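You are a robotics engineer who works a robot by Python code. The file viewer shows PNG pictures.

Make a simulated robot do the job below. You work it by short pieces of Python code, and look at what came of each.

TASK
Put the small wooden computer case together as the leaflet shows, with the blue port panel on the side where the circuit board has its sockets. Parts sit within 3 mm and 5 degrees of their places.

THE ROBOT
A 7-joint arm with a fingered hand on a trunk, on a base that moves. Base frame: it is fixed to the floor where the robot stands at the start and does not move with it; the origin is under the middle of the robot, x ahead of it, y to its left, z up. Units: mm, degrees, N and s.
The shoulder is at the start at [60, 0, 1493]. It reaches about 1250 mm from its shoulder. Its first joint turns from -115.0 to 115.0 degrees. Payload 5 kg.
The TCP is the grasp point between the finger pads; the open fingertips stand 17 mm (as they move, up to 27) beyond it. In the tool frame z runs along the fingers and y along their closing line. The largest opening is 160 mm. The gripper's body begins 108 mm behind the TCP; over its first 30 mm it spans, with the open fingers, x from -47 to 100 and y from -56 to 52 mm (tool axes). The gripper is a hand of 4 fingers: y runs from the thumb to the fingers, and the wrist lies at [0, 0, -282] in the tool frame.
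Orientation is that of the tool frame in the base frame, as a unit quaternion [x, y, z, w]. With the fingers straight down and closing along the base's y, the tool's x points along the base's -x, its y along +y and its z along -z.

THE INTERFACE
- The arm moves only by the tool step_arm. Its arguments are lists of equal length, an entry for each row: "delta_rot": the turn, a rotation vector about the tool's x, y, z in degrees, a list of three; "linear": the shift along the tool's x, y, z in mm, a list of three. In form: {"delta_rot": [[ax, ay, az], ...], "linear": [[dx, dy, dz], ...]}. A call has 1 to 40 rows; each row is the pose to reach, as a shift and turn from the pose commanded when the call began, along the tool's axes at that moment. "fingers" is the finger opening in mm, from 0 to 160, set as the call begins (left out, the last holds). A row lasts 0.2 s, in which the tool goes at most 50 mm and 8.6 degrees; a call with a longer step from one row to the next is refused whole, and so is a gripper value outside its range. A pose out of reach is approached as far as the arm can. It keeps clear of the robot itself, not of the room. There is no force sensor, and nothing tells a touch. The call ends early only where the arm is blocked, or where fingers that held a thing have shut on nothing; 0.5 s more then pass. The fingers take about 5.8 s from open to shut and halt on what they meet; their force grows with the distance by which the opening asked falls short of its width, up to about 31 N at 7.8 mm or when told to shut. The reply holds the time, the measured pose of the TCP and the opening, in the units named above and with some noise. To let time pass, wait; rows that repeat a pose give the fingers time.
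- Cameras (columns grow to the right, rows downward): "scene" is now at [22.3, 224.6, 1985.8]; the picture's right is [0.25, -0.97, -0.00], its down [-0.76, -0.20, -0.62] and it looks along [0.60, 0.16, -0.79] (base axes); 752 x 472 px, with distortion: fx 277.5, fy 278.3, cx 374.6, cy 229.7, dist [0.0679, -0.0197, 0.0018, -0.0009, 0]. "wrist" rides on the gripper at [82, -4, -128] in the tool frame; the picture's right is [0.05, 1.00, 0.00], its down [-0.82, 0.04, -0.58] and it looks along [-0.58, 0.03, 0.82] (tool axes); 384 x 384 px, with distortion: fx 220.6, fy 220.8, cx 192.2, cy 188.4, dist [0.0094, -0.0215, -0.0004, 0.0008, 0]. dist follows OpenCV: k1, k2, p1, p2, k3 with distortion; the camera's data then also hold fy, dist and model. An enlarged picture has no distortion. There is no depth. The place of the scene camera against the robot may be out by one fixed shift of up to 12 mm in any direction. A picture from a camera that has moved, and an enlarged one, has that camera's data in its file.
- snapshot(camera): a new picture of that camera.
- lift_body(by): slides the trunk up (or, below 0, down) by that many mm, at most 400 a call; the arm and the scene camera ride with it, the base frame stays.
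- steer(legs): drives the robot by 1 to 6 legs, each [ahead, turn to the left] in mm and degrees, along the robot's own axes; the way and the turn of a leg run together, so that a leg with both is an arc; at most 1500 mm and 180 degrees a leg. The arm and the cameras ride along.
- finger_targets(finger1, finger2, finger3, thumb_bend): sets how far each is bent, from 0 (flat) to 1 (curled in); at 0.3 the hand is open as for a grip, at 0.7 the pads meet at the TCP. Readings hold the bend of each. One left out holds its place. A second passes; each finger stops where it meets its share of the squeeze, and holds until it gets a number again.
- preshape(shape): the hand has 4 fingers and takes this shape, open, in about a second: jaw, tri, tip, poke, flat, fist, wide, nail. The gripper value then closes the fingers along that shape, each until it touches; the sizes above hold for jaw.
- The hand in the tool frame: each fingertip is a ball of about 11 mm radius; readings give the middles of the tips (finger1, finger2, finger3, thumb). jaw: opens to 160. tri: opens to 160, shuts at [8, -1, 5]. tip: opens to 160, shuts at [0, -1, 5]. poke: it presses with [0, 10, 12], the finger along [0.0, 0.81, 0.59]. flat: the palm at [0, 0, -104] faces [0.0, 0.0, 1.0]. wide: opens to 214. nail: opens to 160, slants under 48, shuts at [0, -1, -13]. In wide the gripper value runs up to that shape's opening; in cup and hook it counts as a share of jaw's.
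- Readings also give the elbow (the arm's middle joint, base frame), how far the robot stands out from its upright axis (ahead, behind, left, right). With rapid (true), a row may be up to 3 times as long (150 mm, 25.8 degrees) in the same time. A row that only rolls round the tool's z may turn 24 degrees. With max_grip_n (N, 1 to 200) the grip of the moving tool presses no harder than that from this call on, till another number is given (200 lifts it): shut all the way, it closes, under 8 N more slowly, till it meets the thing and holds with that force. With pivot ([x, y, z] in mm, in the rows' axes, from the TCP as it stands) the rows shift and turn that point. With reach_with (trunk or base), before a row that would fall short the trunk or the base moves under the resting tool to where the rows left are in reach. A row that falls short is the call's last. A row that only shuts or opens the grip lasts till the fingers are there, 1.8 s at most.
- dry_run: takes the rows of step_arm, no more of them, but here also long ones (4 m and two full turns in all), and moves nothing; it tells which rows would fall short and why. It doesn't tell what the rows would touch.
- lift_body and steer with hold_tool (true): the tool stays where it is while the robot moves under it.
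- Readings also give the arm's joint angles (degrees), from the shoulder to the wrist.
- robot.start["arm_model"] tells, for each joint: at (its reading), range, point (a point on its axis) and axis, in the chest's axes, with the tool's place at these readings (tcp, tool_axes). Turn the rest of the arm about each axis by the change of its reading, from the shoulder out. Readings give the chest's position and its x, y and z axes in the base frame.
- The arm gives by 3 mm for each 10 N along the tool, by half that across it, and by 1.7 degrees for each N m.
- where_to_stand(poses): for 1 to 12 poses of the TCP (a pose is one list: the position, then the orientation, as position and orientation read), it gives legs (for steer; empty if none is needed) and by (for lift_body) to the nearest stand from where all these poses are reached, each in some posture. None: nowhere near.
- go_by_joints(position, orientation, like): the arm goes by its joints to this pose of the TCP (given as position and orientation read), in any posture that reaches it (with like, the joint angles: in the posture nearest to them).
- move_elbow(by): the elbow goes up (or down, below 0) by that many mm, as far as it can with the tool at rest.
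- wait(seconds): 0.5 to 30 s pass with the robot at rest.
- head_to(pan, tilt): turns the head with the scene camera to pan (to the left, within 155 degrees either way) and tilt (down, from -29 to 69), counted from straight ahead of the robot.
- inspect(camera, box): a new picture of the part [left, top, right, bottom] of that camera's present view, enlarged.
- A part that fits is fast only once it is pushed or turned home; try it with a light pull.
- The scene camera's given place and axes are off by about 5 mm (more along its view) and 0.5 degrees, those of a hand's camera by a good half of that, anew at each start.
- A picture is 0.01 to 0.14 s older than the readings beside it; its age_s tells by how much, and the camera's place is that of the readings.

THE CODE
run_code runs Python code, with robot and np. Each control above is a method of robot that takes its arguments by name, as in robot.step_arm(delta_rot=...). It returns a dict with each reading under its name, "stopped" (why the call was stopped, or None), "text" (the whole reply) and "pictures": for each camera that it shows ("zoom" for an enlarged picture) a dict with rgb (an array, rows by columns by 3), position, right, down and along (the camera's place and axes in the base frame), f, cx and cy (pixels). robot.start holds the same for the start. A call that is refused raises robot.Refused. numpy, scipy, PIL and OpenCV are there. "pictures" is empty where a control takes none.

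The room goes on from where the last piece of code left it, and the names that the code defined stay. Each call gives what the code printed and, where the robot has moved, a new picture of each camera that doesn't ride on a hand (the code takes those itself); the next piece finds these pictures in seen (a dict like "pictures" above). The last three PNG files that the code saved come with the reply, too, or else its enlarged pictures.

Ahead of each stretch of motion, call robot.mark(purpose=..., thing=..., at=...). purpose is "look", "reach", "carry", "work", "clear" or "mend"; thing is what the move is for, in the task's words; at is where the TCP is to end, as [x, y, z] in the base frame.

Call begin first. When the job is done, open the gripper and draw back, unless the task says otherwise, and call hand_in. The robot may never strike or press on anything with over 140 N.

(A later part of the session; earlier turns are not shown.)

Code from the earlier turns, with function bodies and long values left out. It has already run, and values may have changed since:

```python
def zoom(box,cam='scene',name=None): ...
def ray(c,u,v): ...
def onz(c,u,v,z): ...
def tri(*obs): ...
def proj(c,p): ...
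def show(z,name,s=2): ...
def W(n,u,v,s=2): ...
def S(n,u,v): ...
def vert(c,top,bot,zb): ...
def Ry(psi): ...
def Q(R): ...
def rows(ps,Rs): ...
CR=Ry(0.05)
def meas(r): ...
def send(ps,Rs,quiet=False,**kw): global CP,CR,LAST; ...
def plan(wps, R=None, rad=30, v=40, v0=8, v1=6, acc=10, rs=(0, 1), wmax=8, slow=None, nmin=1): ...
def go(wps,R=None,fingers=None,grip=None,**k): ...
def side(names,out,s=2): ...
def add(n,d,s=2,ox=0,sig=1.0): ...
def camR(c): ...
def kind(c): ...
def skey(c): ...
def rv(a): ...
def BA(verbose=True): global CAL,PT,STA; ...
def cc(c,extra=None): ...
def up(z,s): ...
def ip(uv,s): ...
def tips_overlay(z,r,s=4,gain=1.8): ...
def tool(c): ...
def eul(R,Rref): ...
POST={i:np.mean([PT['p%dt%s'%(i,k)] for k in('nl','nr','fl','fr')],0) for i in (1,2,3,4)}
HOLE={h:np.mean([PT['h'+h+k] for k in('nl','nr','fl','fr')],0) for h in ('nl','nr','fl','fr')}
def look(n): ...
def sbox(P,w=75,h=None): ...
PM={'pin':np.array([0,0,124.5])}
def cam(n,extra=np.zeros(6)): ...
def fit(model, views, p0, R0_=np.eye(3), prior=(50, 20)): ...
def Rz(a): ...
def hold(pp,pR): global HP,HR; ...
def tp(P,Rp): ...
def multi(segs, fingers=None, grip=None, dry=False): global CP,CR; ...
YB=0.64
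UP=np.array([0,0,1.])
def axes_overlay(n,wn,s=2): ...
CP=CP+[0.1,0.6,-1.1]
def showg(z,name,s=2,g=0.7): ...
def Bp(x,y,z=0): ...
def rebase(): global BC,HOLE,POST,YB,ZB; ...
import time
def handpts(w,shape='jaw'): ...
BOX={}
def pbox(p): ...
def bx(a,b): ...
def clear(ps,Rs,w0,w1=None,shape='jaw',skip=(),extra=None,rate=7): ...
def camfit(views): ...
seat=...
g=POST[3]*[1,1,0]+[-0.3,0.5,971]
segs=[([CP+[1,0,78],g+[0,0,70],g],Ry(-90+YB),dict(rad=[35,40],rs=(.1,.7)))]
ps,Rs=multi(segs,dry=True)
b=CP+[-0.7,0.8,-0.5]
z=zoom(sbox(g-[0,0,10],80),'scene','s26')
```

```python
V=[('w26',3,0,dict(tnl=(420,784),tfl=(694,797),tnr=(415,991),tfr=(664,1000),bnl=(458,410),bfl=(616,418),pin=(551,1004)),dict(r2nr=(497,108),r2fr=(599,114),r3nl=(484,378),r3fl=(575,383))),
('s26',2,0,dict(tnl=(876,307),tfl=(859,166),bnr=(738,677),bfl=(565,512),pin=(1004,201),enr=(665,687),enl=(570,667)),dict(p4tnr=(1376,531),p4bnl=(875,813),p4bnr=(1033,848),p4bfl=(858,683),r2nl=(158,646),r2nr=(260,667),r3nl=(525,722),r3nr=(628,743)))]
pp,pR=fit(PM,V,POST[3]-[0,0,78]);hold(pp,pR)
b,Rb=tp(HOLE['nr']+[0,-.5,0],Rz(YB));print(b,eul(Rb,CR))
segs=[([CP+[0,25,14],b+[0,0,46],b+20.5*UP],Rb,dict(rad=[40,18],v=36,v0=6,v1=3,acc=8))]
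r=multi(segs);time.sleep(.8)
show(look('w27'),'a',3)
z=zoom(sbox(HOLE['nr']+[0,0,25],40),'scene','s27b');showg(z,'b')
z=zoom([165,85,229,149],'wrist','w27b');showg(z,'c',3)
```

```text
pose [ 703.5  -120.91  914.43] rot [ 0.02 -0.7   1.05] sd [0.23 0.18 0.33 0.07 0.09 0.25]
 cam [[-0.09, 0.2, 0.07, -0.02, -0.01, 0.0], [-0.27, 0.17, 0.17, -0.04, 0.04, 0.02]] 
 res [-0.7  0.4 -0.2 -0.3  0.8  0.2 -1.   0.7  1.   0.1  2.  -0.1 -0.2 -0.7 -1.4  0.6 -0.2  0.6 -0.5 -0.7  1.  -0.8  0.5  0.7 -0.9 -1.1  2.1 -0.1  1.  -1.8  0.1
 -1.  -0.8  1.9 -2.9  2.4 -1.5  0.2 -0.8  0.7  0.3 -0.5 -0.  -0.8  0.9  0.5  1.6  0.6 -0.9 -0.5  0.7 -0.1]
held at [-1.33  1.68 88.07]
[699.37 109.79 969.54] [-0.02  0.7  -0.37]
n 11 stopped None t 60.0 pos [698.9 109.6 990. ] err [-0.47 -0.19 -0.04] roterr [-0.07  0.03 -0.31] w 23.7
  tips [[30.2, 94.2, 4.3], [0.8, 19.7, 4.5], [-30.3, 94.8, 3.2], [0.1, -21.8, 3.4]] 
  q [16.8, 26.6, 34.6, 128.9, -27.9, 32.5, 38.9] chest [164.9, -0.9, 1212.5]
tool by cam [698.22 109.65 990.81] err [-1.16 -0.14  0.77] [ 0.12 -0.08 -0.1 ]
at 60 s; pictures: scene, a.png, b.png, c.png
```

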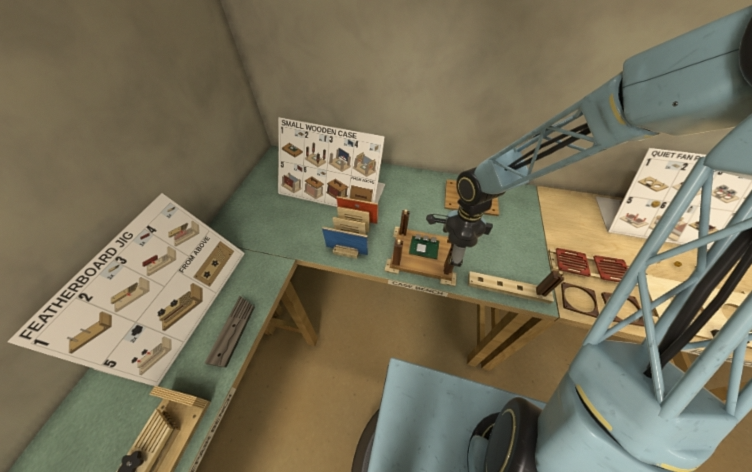

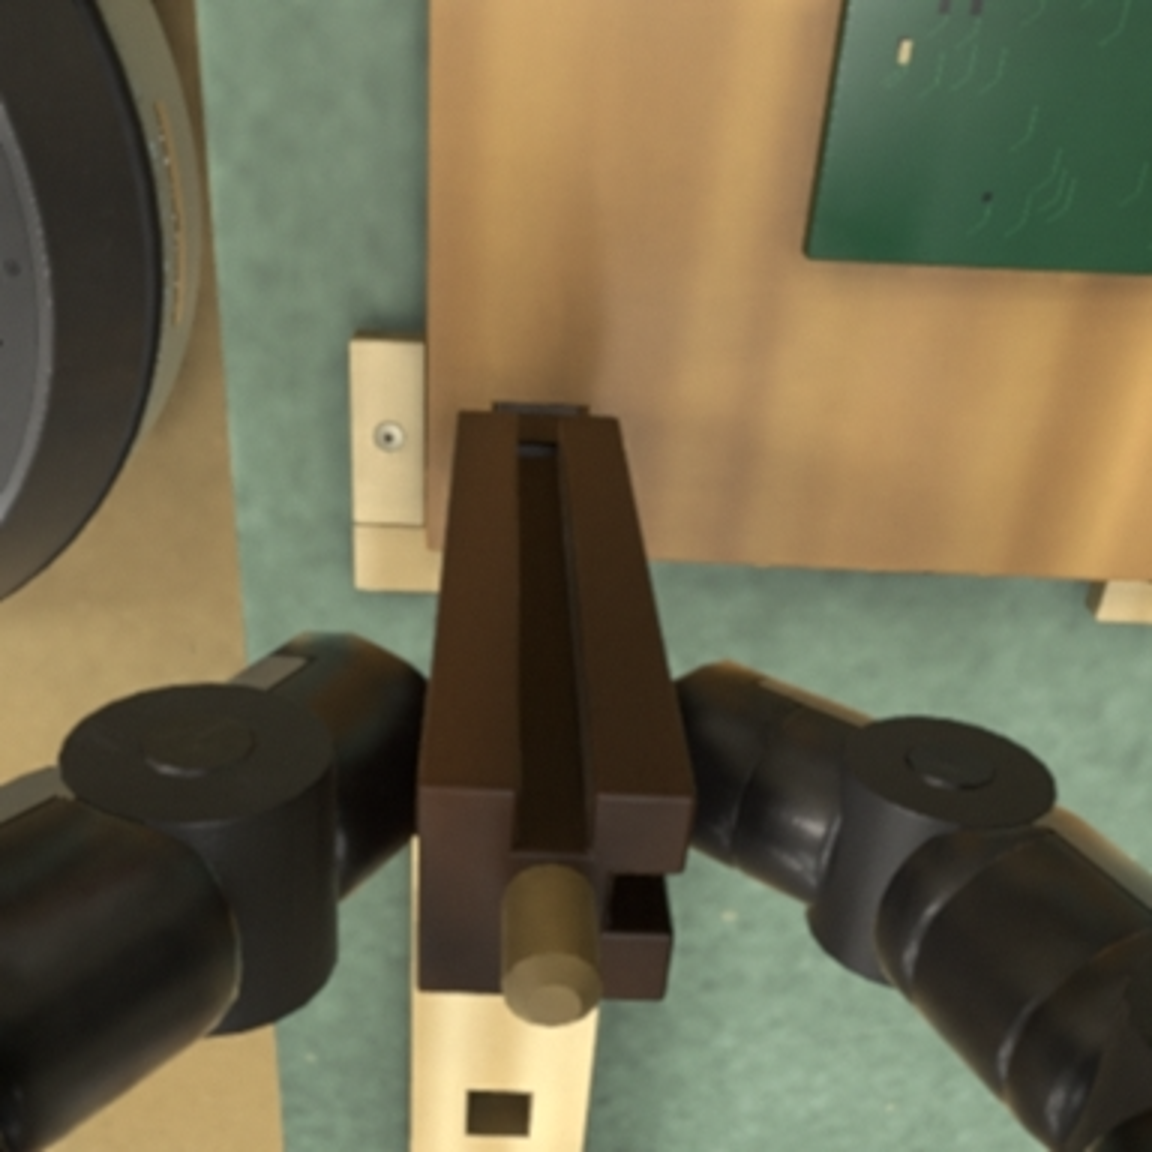

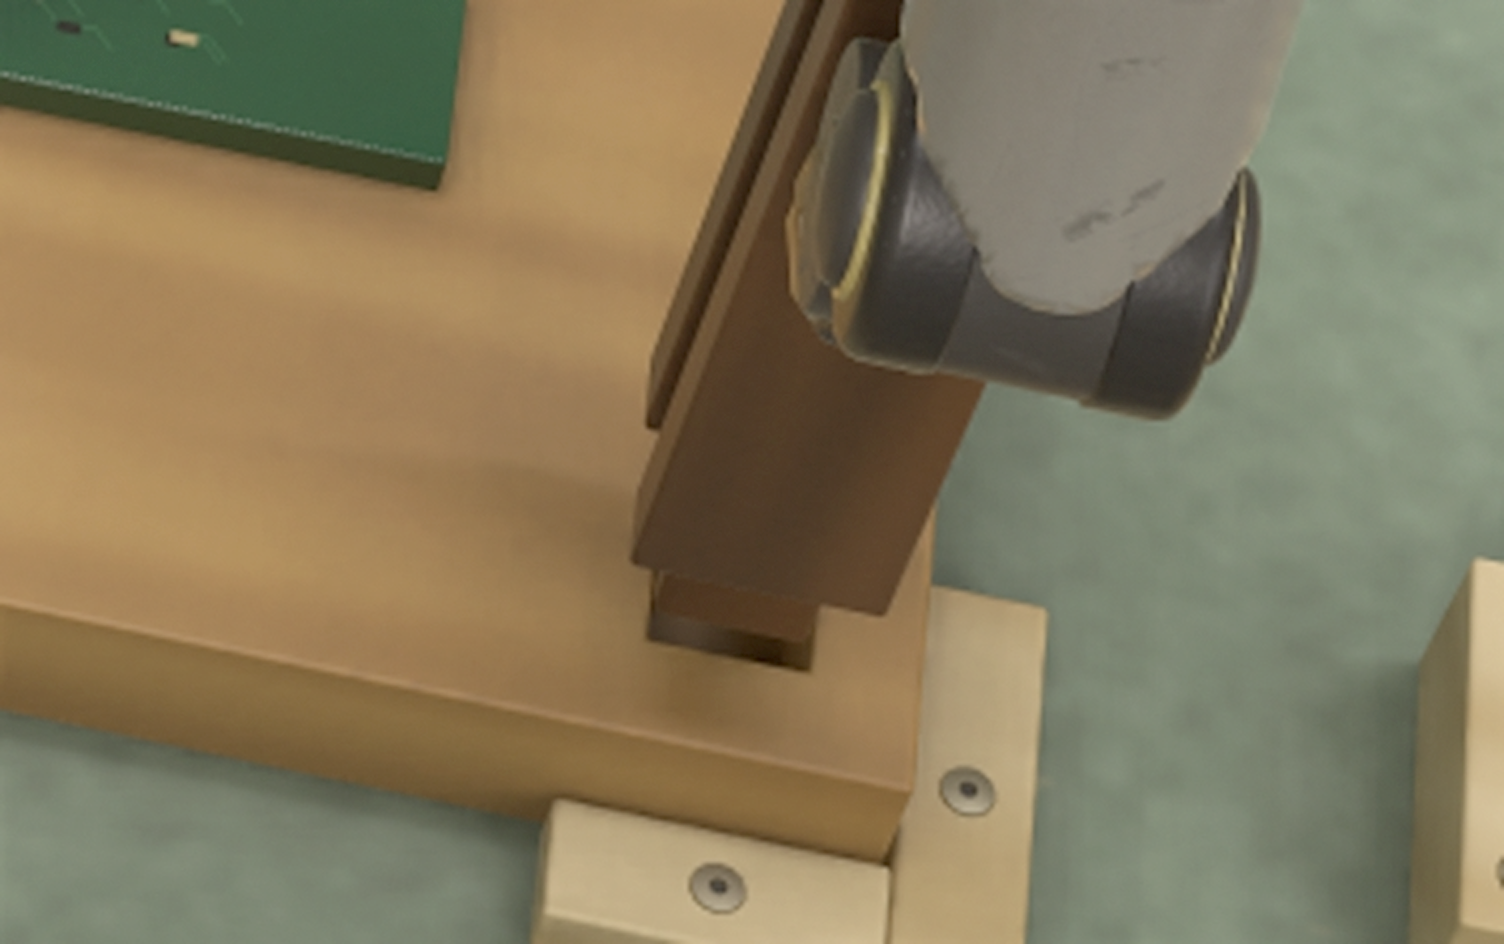

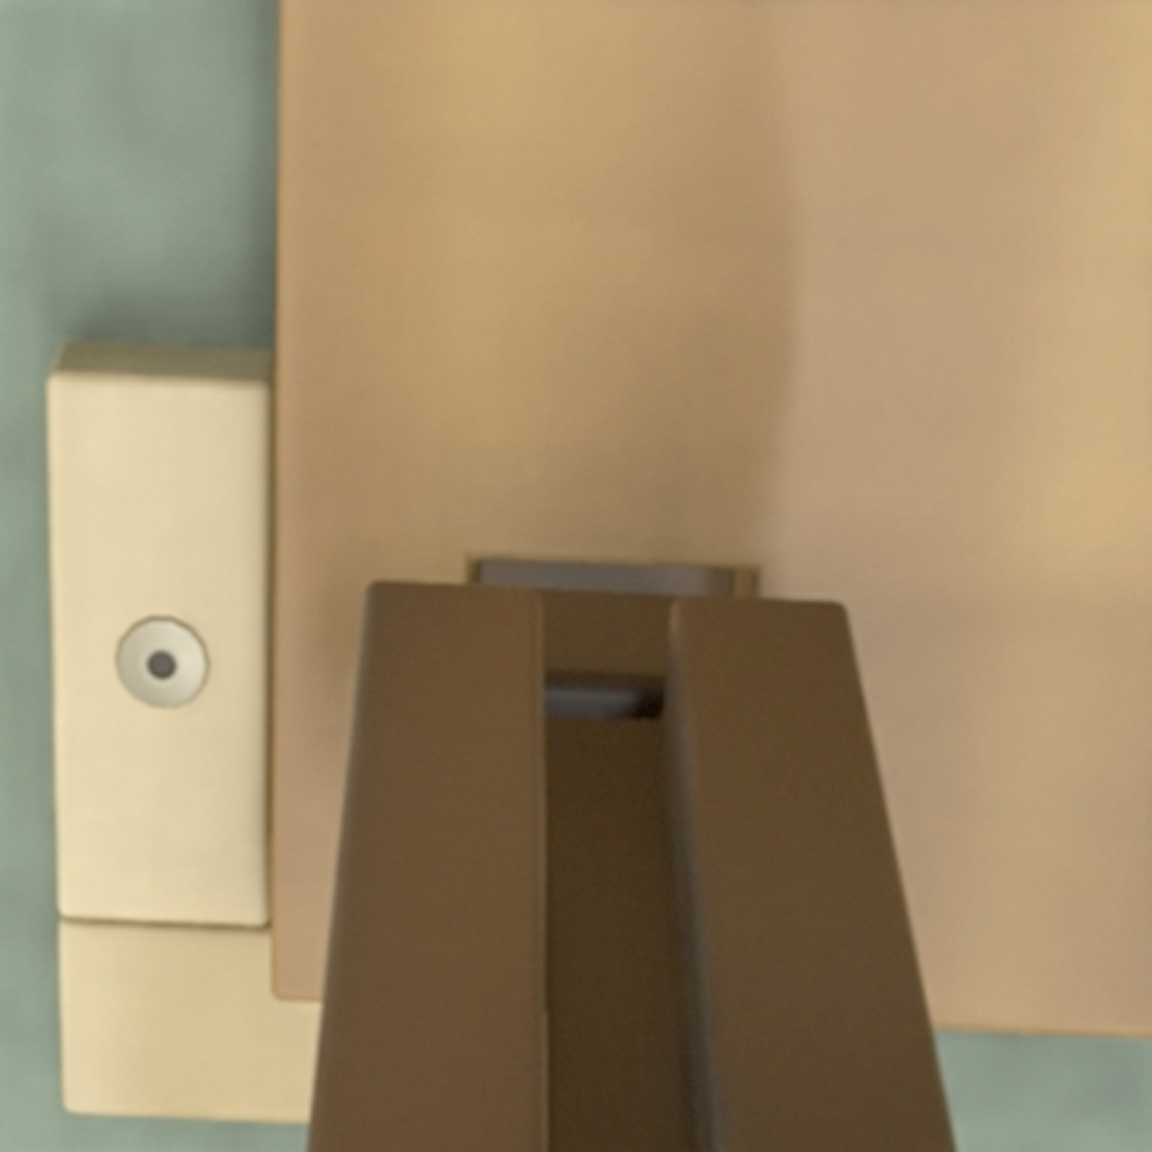

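```python
V=[('w27',3,0,dict(tnl=(420,784),tfl=(695,797),tnr=(417,991),tfr=(664,1000),pin=(552,1004)),dict(r1nl=(467,1090),r1fl=(532,1093),r1nr=(465,1134),r1fr=(530,1137))),
('w27b',3,0,dict(bnl=(368,580),bfl=(845,603)),dict(hnrnl=(467,552),hnrfl=(762,566),cnr=(273,1000))),
('s27b',2,0,dict(bnl=(631,563),bnr=(887,616),enl=(656,613),enr=(808,644)),dict(hnrnl=(646,640),hnrnr=(811,673),cnr=(913,790)))]
pp,pR=fit(PM,V,HOLE['nr']+20*UP);d=pp+pR@[0,0,-17]-HOLE['nr'];print('tenon end - hole',d)
if np.abs(d[:2]).max()<1.6:
    b=CP-.8*d*[1,1,0];seat=b-[0,0,d[2]+17]
    r=send([b-[0,0,.5],b-[0,0,d[2]],b-[0,0,d[2]+3.5]],[CR]*3);time.sleep(.6)
    z=zoom(sbox(HOLE['nr']+[0,0,25],40),'scene','s28b');showg(z,'b',1)
    z=zoom([165,85,229,149],'wrist','w28b');look('w28');side(['w28b','w28'],'a')
```

```text
pose [699.17 109.81 903.59] rot [-0.2   0.23  0.81] sd [0.11 0.09 0.25 0.14 0.11 0.22]
 cam [[-0.12, 0.19, 0.03, -0.01, -0.01, 0.0], [0.06, 0.54, 0.45, 0.1, 0.18, -0.28]] 
 res [  -1.3   -0.9    1.4   -1.4   -1.2    1.6    0.5    2.2    0.1    0.2    1.4 -104.9    8.  -104.6    1.1  -96.7    6.3  -96.5    0.2   -0.1    1.1    0.2
   -0.     0.9   -2.7    1.6   -1.2   -0.2    1.9    0.8   -0.4   -1.1   -0.8    1.1   -0.6    0.8   -0.1   -0.4   -0.2    0.4    0.5   -1.7]
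tenon end - hole [-0.88  0.81  5.13]
n 3 stopped None t 60.8 pos [698.9 110.  982.5] err [-1.18  0.86  1.08] roterr [-0.07  0.03 -0.14] w 23.7
  tips [[30.2, 94.2, 4.3], [0.8, 19.7, 4.5], [-30.3, 94.8, 3.2], [0.1, -21.8, 3.4]] 
  q [16.0, 27.5, 33.7, 128.9, -28.8, 31.6, 39.6] chest [165.0, -0.8, 1212.5]
tool by cam [699.51 109.53 983.53] err [-0.57  0.39  2.11] [ 0.11 -0.1  -0.07]
at 61 s; pictures: scene, b.png, a.png
```

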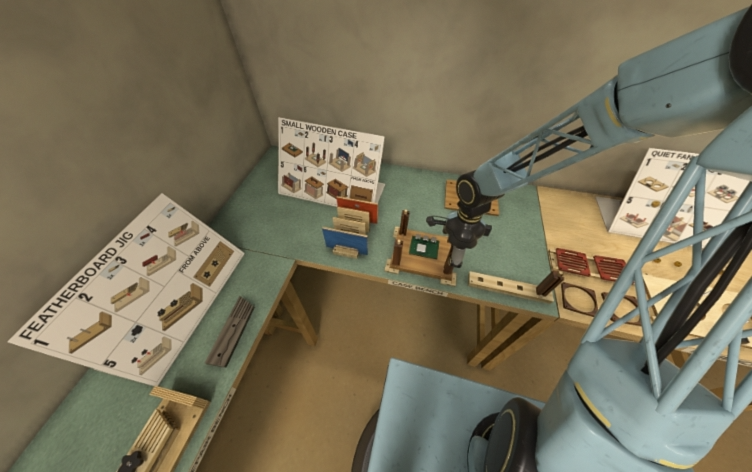

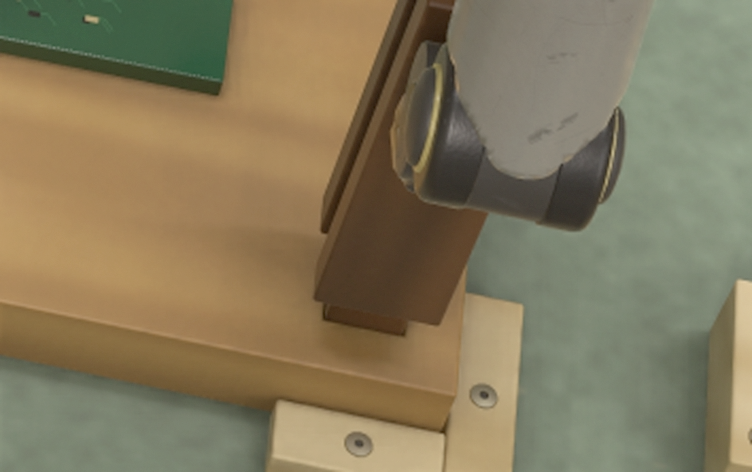

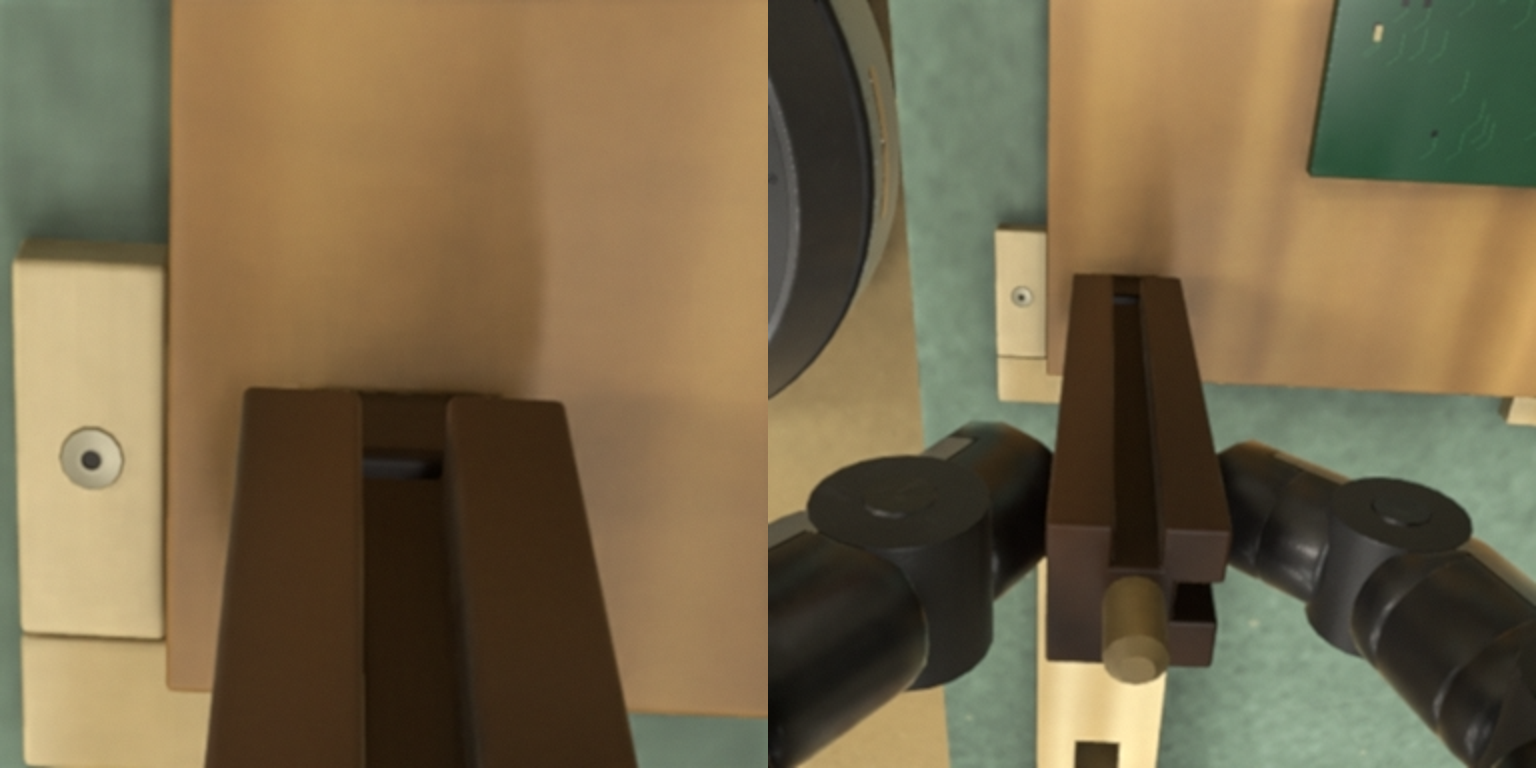

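```python
r=send([seat+[0,0,d] for d in (8,2,-1.5)],[CR]*3);time.sleep(.5)
z=zoom(sbox(HOLE['nr']+[0,0,25],40),'scene','s29b');showg(z,'b',1)
robot.mark(purpose='clear',thing='third corner post',at=(CP+[0,0,75]).tolist())
r=send([CP],[CR],fingers=45)
del BOX['p3'];BOX['nr']=pbox(HOLE['nr'])
g=POST[4]*[1,1,0]+[0.8,0.6,970.5]
segs=[([CP+[0,0,78],g+[0,0,70],g],Ry(YB),dict(rad=[35,35],rs=(.12,.82)))]
ps,Rs=multi(segs,dry=True)
if clear(ps,Rs,45,45,'tip')>2 and r['gripper_width']>40:
    robot.mark(purpose='reach',thing='fourth corner post',at=g.tolist())
    r=multi(segs);time.sleep(.6)
    show(look('w30'),'a',3)
```

```text
n 3 stopped None t 61.7 pos [700.3 109.6 970.8] err [0.22 0.46 4.38] roterr [ 0.1  -0.13 -0.15] w 23.7
  tips [[30.2, 94.2, 4.3], [0.8, 19.7, 4.5], [-30.3, 94.8, 3.2], [0.1, -21.8, 3.4]] 
  q [14.6, 28.8, 32.1, 128.9, -30.2, 30.2, 40.7] chest [164.5, -0.9, 1212.6]
n 1 stopped None t 63.2 pos [700.6 109.5 968. ] err [0.52 0.36 1.58] roterr [ 0.01 -0.05 -0.31] w 46.9
  tips [[30.0, 121.7, -13.2], [0.3, 32.8, 6.4], [-29.6, 122.9, -12.5], [-0.1, -34.5, 4.1]] 
  q [14.5, 29.0, 31.9, 129.0, -30.4, 30.0, 40.9] chest [164.9, -0.9, 1212.5]
18 every row is in reach
fingertips at the last pose, as now bent (base frame): [[672.0, -59.0, 985.0], [703.0, -148.0, 966.0], [732.0, -58.0, 985.0], [704.0, -216.0, 968.0]]
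clear {'p4': (8.9, 17), 'nr': (9.4, 0)}
n 18 stopped None t 67.2 pos [ 705.1 -180.7  970.3] err [ 0.8  -0.39 -0.2 ] roterr [-0.12  0.23 -0.22] w 46.2
  tips [[29.4, 125.3, -14.0], [0.2, 33.4, 7.3], [-29.7, 123.9, -16.3], [-0.7, -36.3, 4.2]] 
  q [62.1, 37.5, 50.6, 125.9, -48.4, 39.1, -67.4] chest [165.1, -1.0, 1212.1]
tool by cam [ 704.67 -181.33  970.88] err [ 0.37 -1.02  0.38] [-0.05  0.22 -0.06]
at 67 s; pictures: scene, b.png, a.png
```

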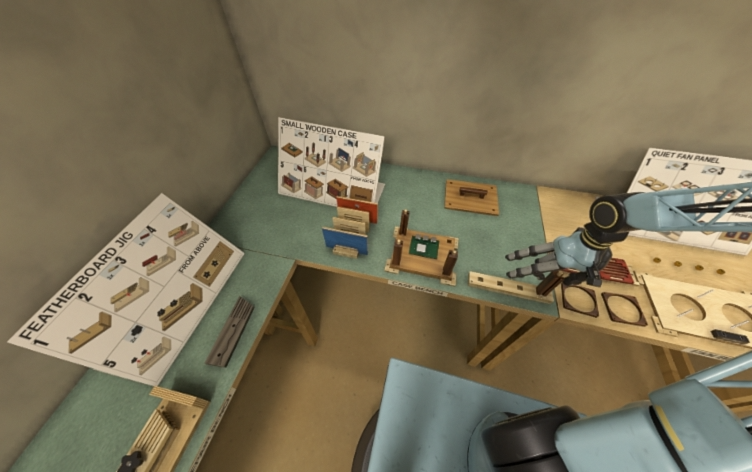

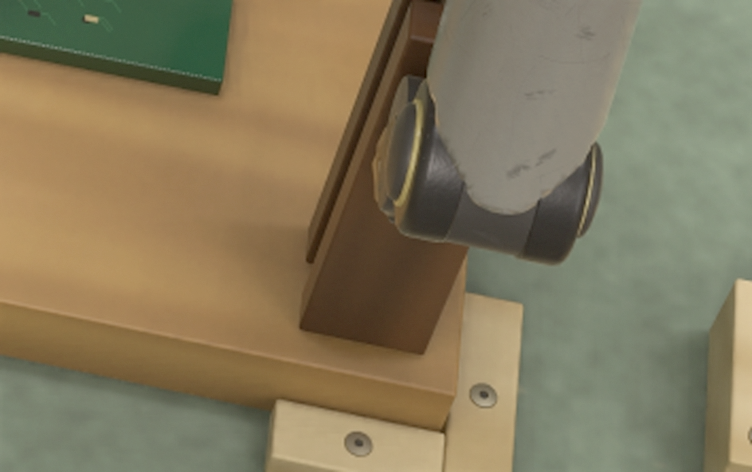

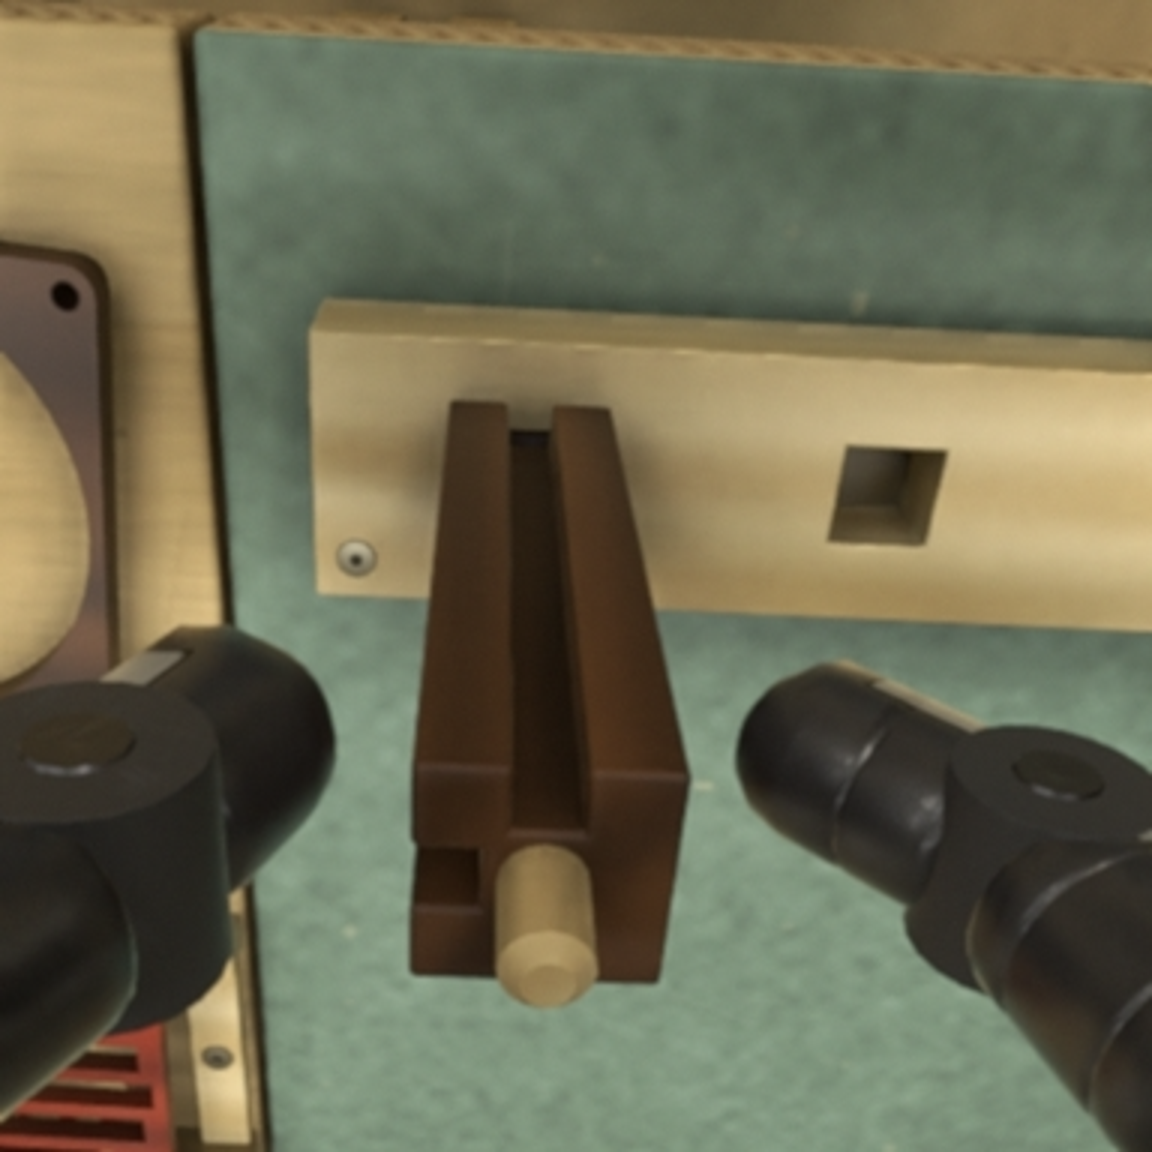

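```python
x,p,R=camfit([('w30',3,0,dict(p4tnr=(415,761),p4tnl=(689,774),p4tfr=(411,973),p4tfl=(658,983),p4bnr=(451,400),p4bnl=(610,408),rsR=(356,557),rtfr=(317,593),Anl=(65,296)))])
b=CP+np.clip([POST[4][0]-p[0],-0.5,0],-2,2)
r=send([b]*6,[CR]*6,fingers=0,max_grip_n=16)
robot.mark(purpose='carry',thing='fourth corner post',at=(HOLE['fr']+[0,0,88]).tolist())
r=send([b+[0,0,d] for d in (2,7,13,20,27,32)],[CR]*6);time.sleep(.6)
show(look('w31'),'a',3)
z=zoom(sbox(g-[0,0,25],70),'scene','s31');showg(z,'b')
```

```text
cam [0.19 0.46 0.5  0.04 0.05 0.06] res [ 0.1  0.6 -0.6  0.5  1.1 -0.1 -0.8 -0.3  0.3 -0.5 -0.1  0.   0.4  0.2 -0.4 -0.2  0.5 -0.5] 
 tool [ 705.23 -180.98  970.68] err [ 0.92 -0.67  0.18] [ 0.01  0.26 -0.08]
n 6 stopped None t 68.9 pos [ 701.7 -180.2  969.3] err [-0.88  0.61 -1.2 ] roterr [-0.12  0.11 -0.22] w 20.1
  tips [[30.2, 115.0, -6.2], [0.7, 18.7, 5.3], [-29.5, 113.4, -7.4], [0.3, -23.7, 3.6]] 
  q [62.3, 37.3, 50.6, 126.1, -48.4, 38.9, -67.4] chest [164.9, -1.0, 1212.1]
n 6 stopped None t 70.6 pos [ 702.  -180.4 1002.5] err [-0.58  0.41  0.  ] roterr [-0.12  0.11 -0.22] w 20.1
  tips [[30.6, 95.0, 4.4], [0.7, 18.7, 5.3], [-29.6, 95.4, 3.6], [0.3, -23.7, 3.6]] 
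  q [65.8, 34.9, 55.1, 125.7, -44.9, 42.0, -70.3] chest [165.2, -1.1, 1212.7]
tool by cam [ 703.52 -181.3  1005.01] err [ 0.94 -0.49  2.51] [-0.09  0.2  -0.05]
at 71 s; pictures: scene, a.png, b.png
```

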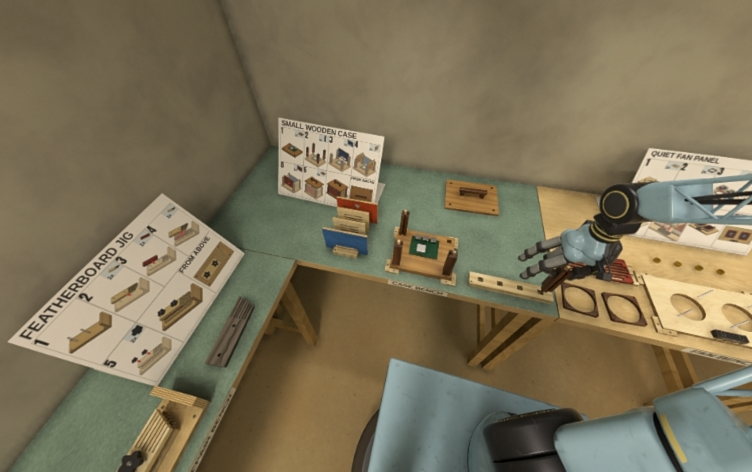

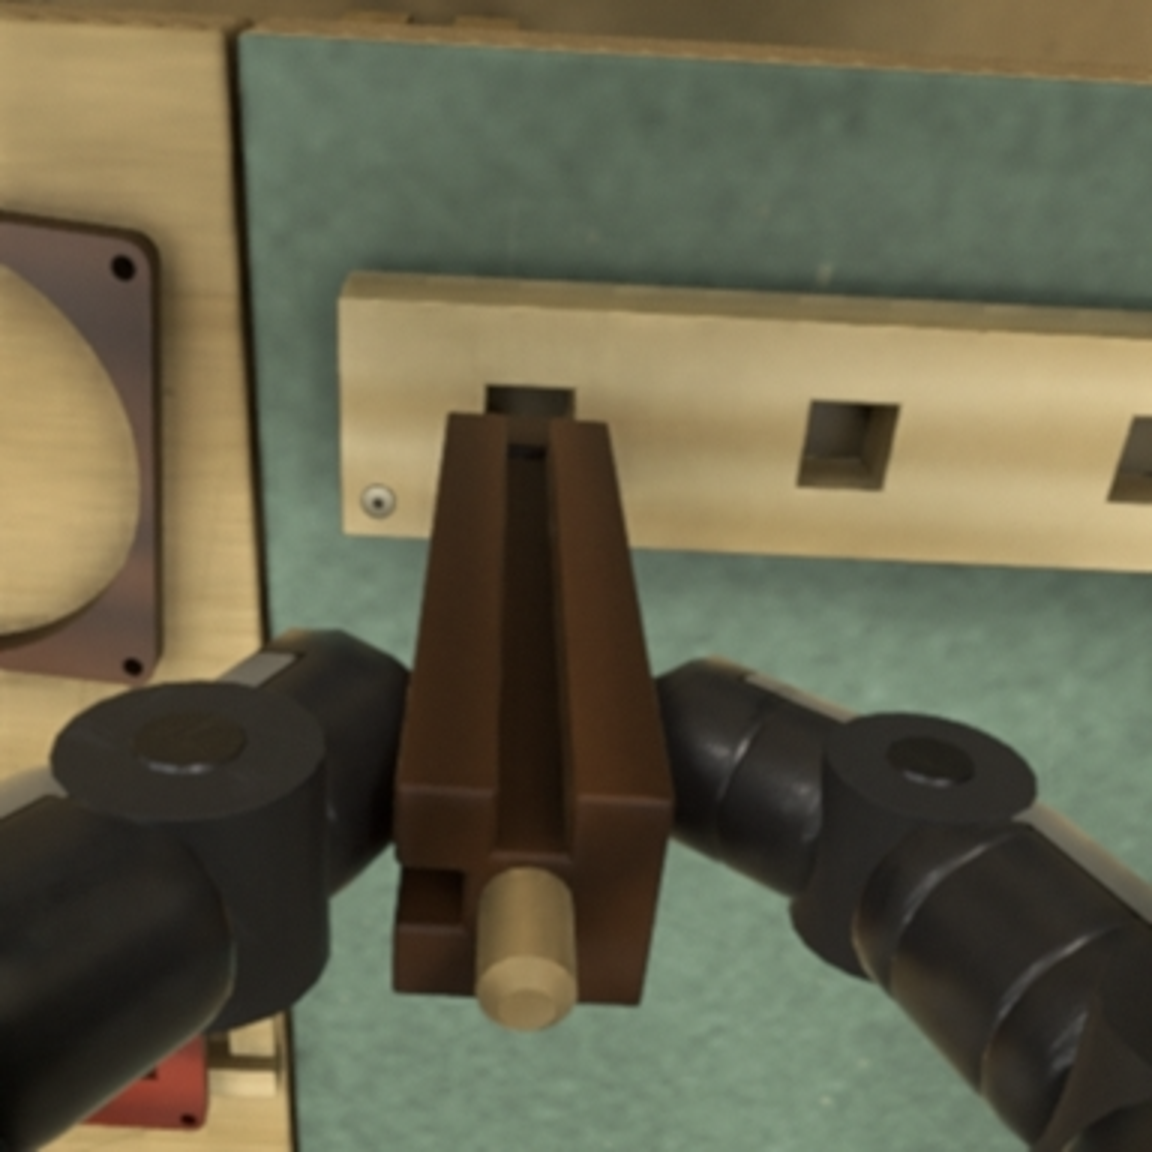

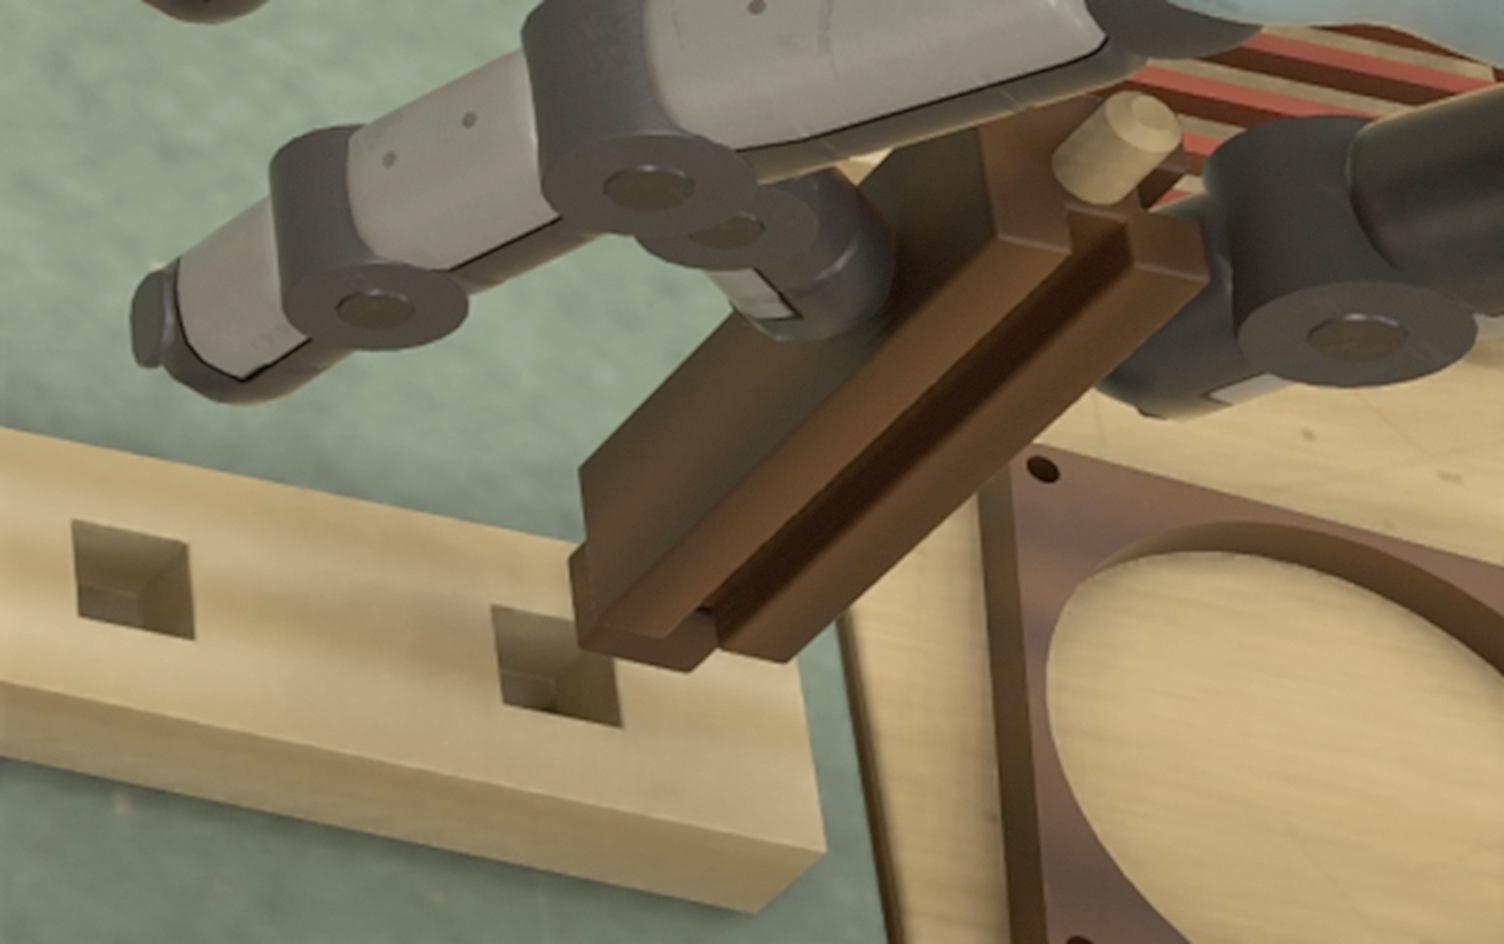

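```python
V=[('w31',3,0,dict(tnr=(398,785),tnl=(673,800),tfr=(392,992),tfl=(641,1005),bnr=(448,412),bnl=(607,422),pin=(525,1007)),dict(r4nr=(485,383),r4nl=(577,388),rsR=(378,500),rtfr=(343,534),Anl=(123,267),Afl=(133,666))),
('s31',2,0,dict(tnl=(998,234),tnr=(1211,279),bnr=(787,664),bfl=(579,467),pin=(1148,111),enr=(690,674),enl=(580,648)),dict(r3nl=(78,614),r3nr=(197,641),r4nl=(503,704),r4nr=(624,728),Afl=(1043,469)))]
pp,pR=fit(PM,V,POST[4]-[0,0,78]);hold(pp,pR)
b,Rb=tp(HOLE['fr']+[.3,-.7,0],Rz(YB-90));print(b,eul(Rb,Ry(YB-90)))
segs=[([CP+[10,20,16],b+[0,0,48],b+20*UP],Rb,dict(rad=[40,18],v=36,v0=6,v1=3,acc=8,rs=(.02,.85)))]
ps,Rs=multi(segs,dry=True)
if clear(ps,Rs,26,26,'tip',skip=('p4',))>8:
    r=multi(segs);time.sleep(.8)
    show(look('w32'),'a',3)
    z=zoom(sbox(HOLE['fr']+[0,0,25],40),'scene','s32b');showg(z,'b')
    z=zoom([165,85,229,149],'wrist','w32b');showg(z,'c',3)
```

```text
pose [ 702.59 -182.63  916.64] rot [0.31 0.03 0.01] sd [0.21 0.17 0.32 0.06 0.08 0.23]
 cam [[0.09, 0.06, 0.0, -0.01, -0.0, -0.0], [-0.23, -0.78, -0.22, 0.13, -0.06, -0.01]] 
 res [-0.7 -0.5  0.2 -0.1  0.2  0.7 -0.6  0.6 -0.7 -0.2 -0.1 -0.   0.8 -0.7 -0.1 -0.2  0.4 -0.4  0.2  0.5 -0.5 -0.6  0.6  0.  -0.2  0.1 -0.5  0.1 -0.9 -1.2  0.6
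 -1.7  0.1 -1.2  1.9  0.7  0.5  1.  -2.5  2.1  0.6  1.6  0.9 -0.4 -0.  -0.6  0.6  0.2 -2.   0. ]
held at [ 0.01 -1.82 85.86]
[832.55 109.86 967.31] [-0.03  0.31  0.67]
17 every row is in reach
fingertips at the last pose, as now bent (base frame): [[927.0, 141.0, 983.0], [852.0, 109.0, 982.0], [928.0, 81.0, 984.0], [809.0, 108.0, 984.0]]
clear {}
n 17 stopped None t 74.3 pos [834.4 110.1 986.9] err [ 1.85  0.24 -0.41] roterr [-0.05  0.1  -0.05] w 20.1
  tips [[30.6, 95.0, 4.4], [0.7, 18.7, 5.3], [-29.6, 95.4, 3.6], [0.3, -23.7, 3.6]] 
  q [13.7, 36.7, 31.0, 109.9, -27.8, 41.2, 32.4] chest [165.0, -0.9, 1212.3]
tool by cam [833.88 108.96 987.49] err [ 1.33 -0.9   0.17] [-0.04 -0.12  0.12]
at 74 s; pictures: scene, a.png, b.png, c.png
```

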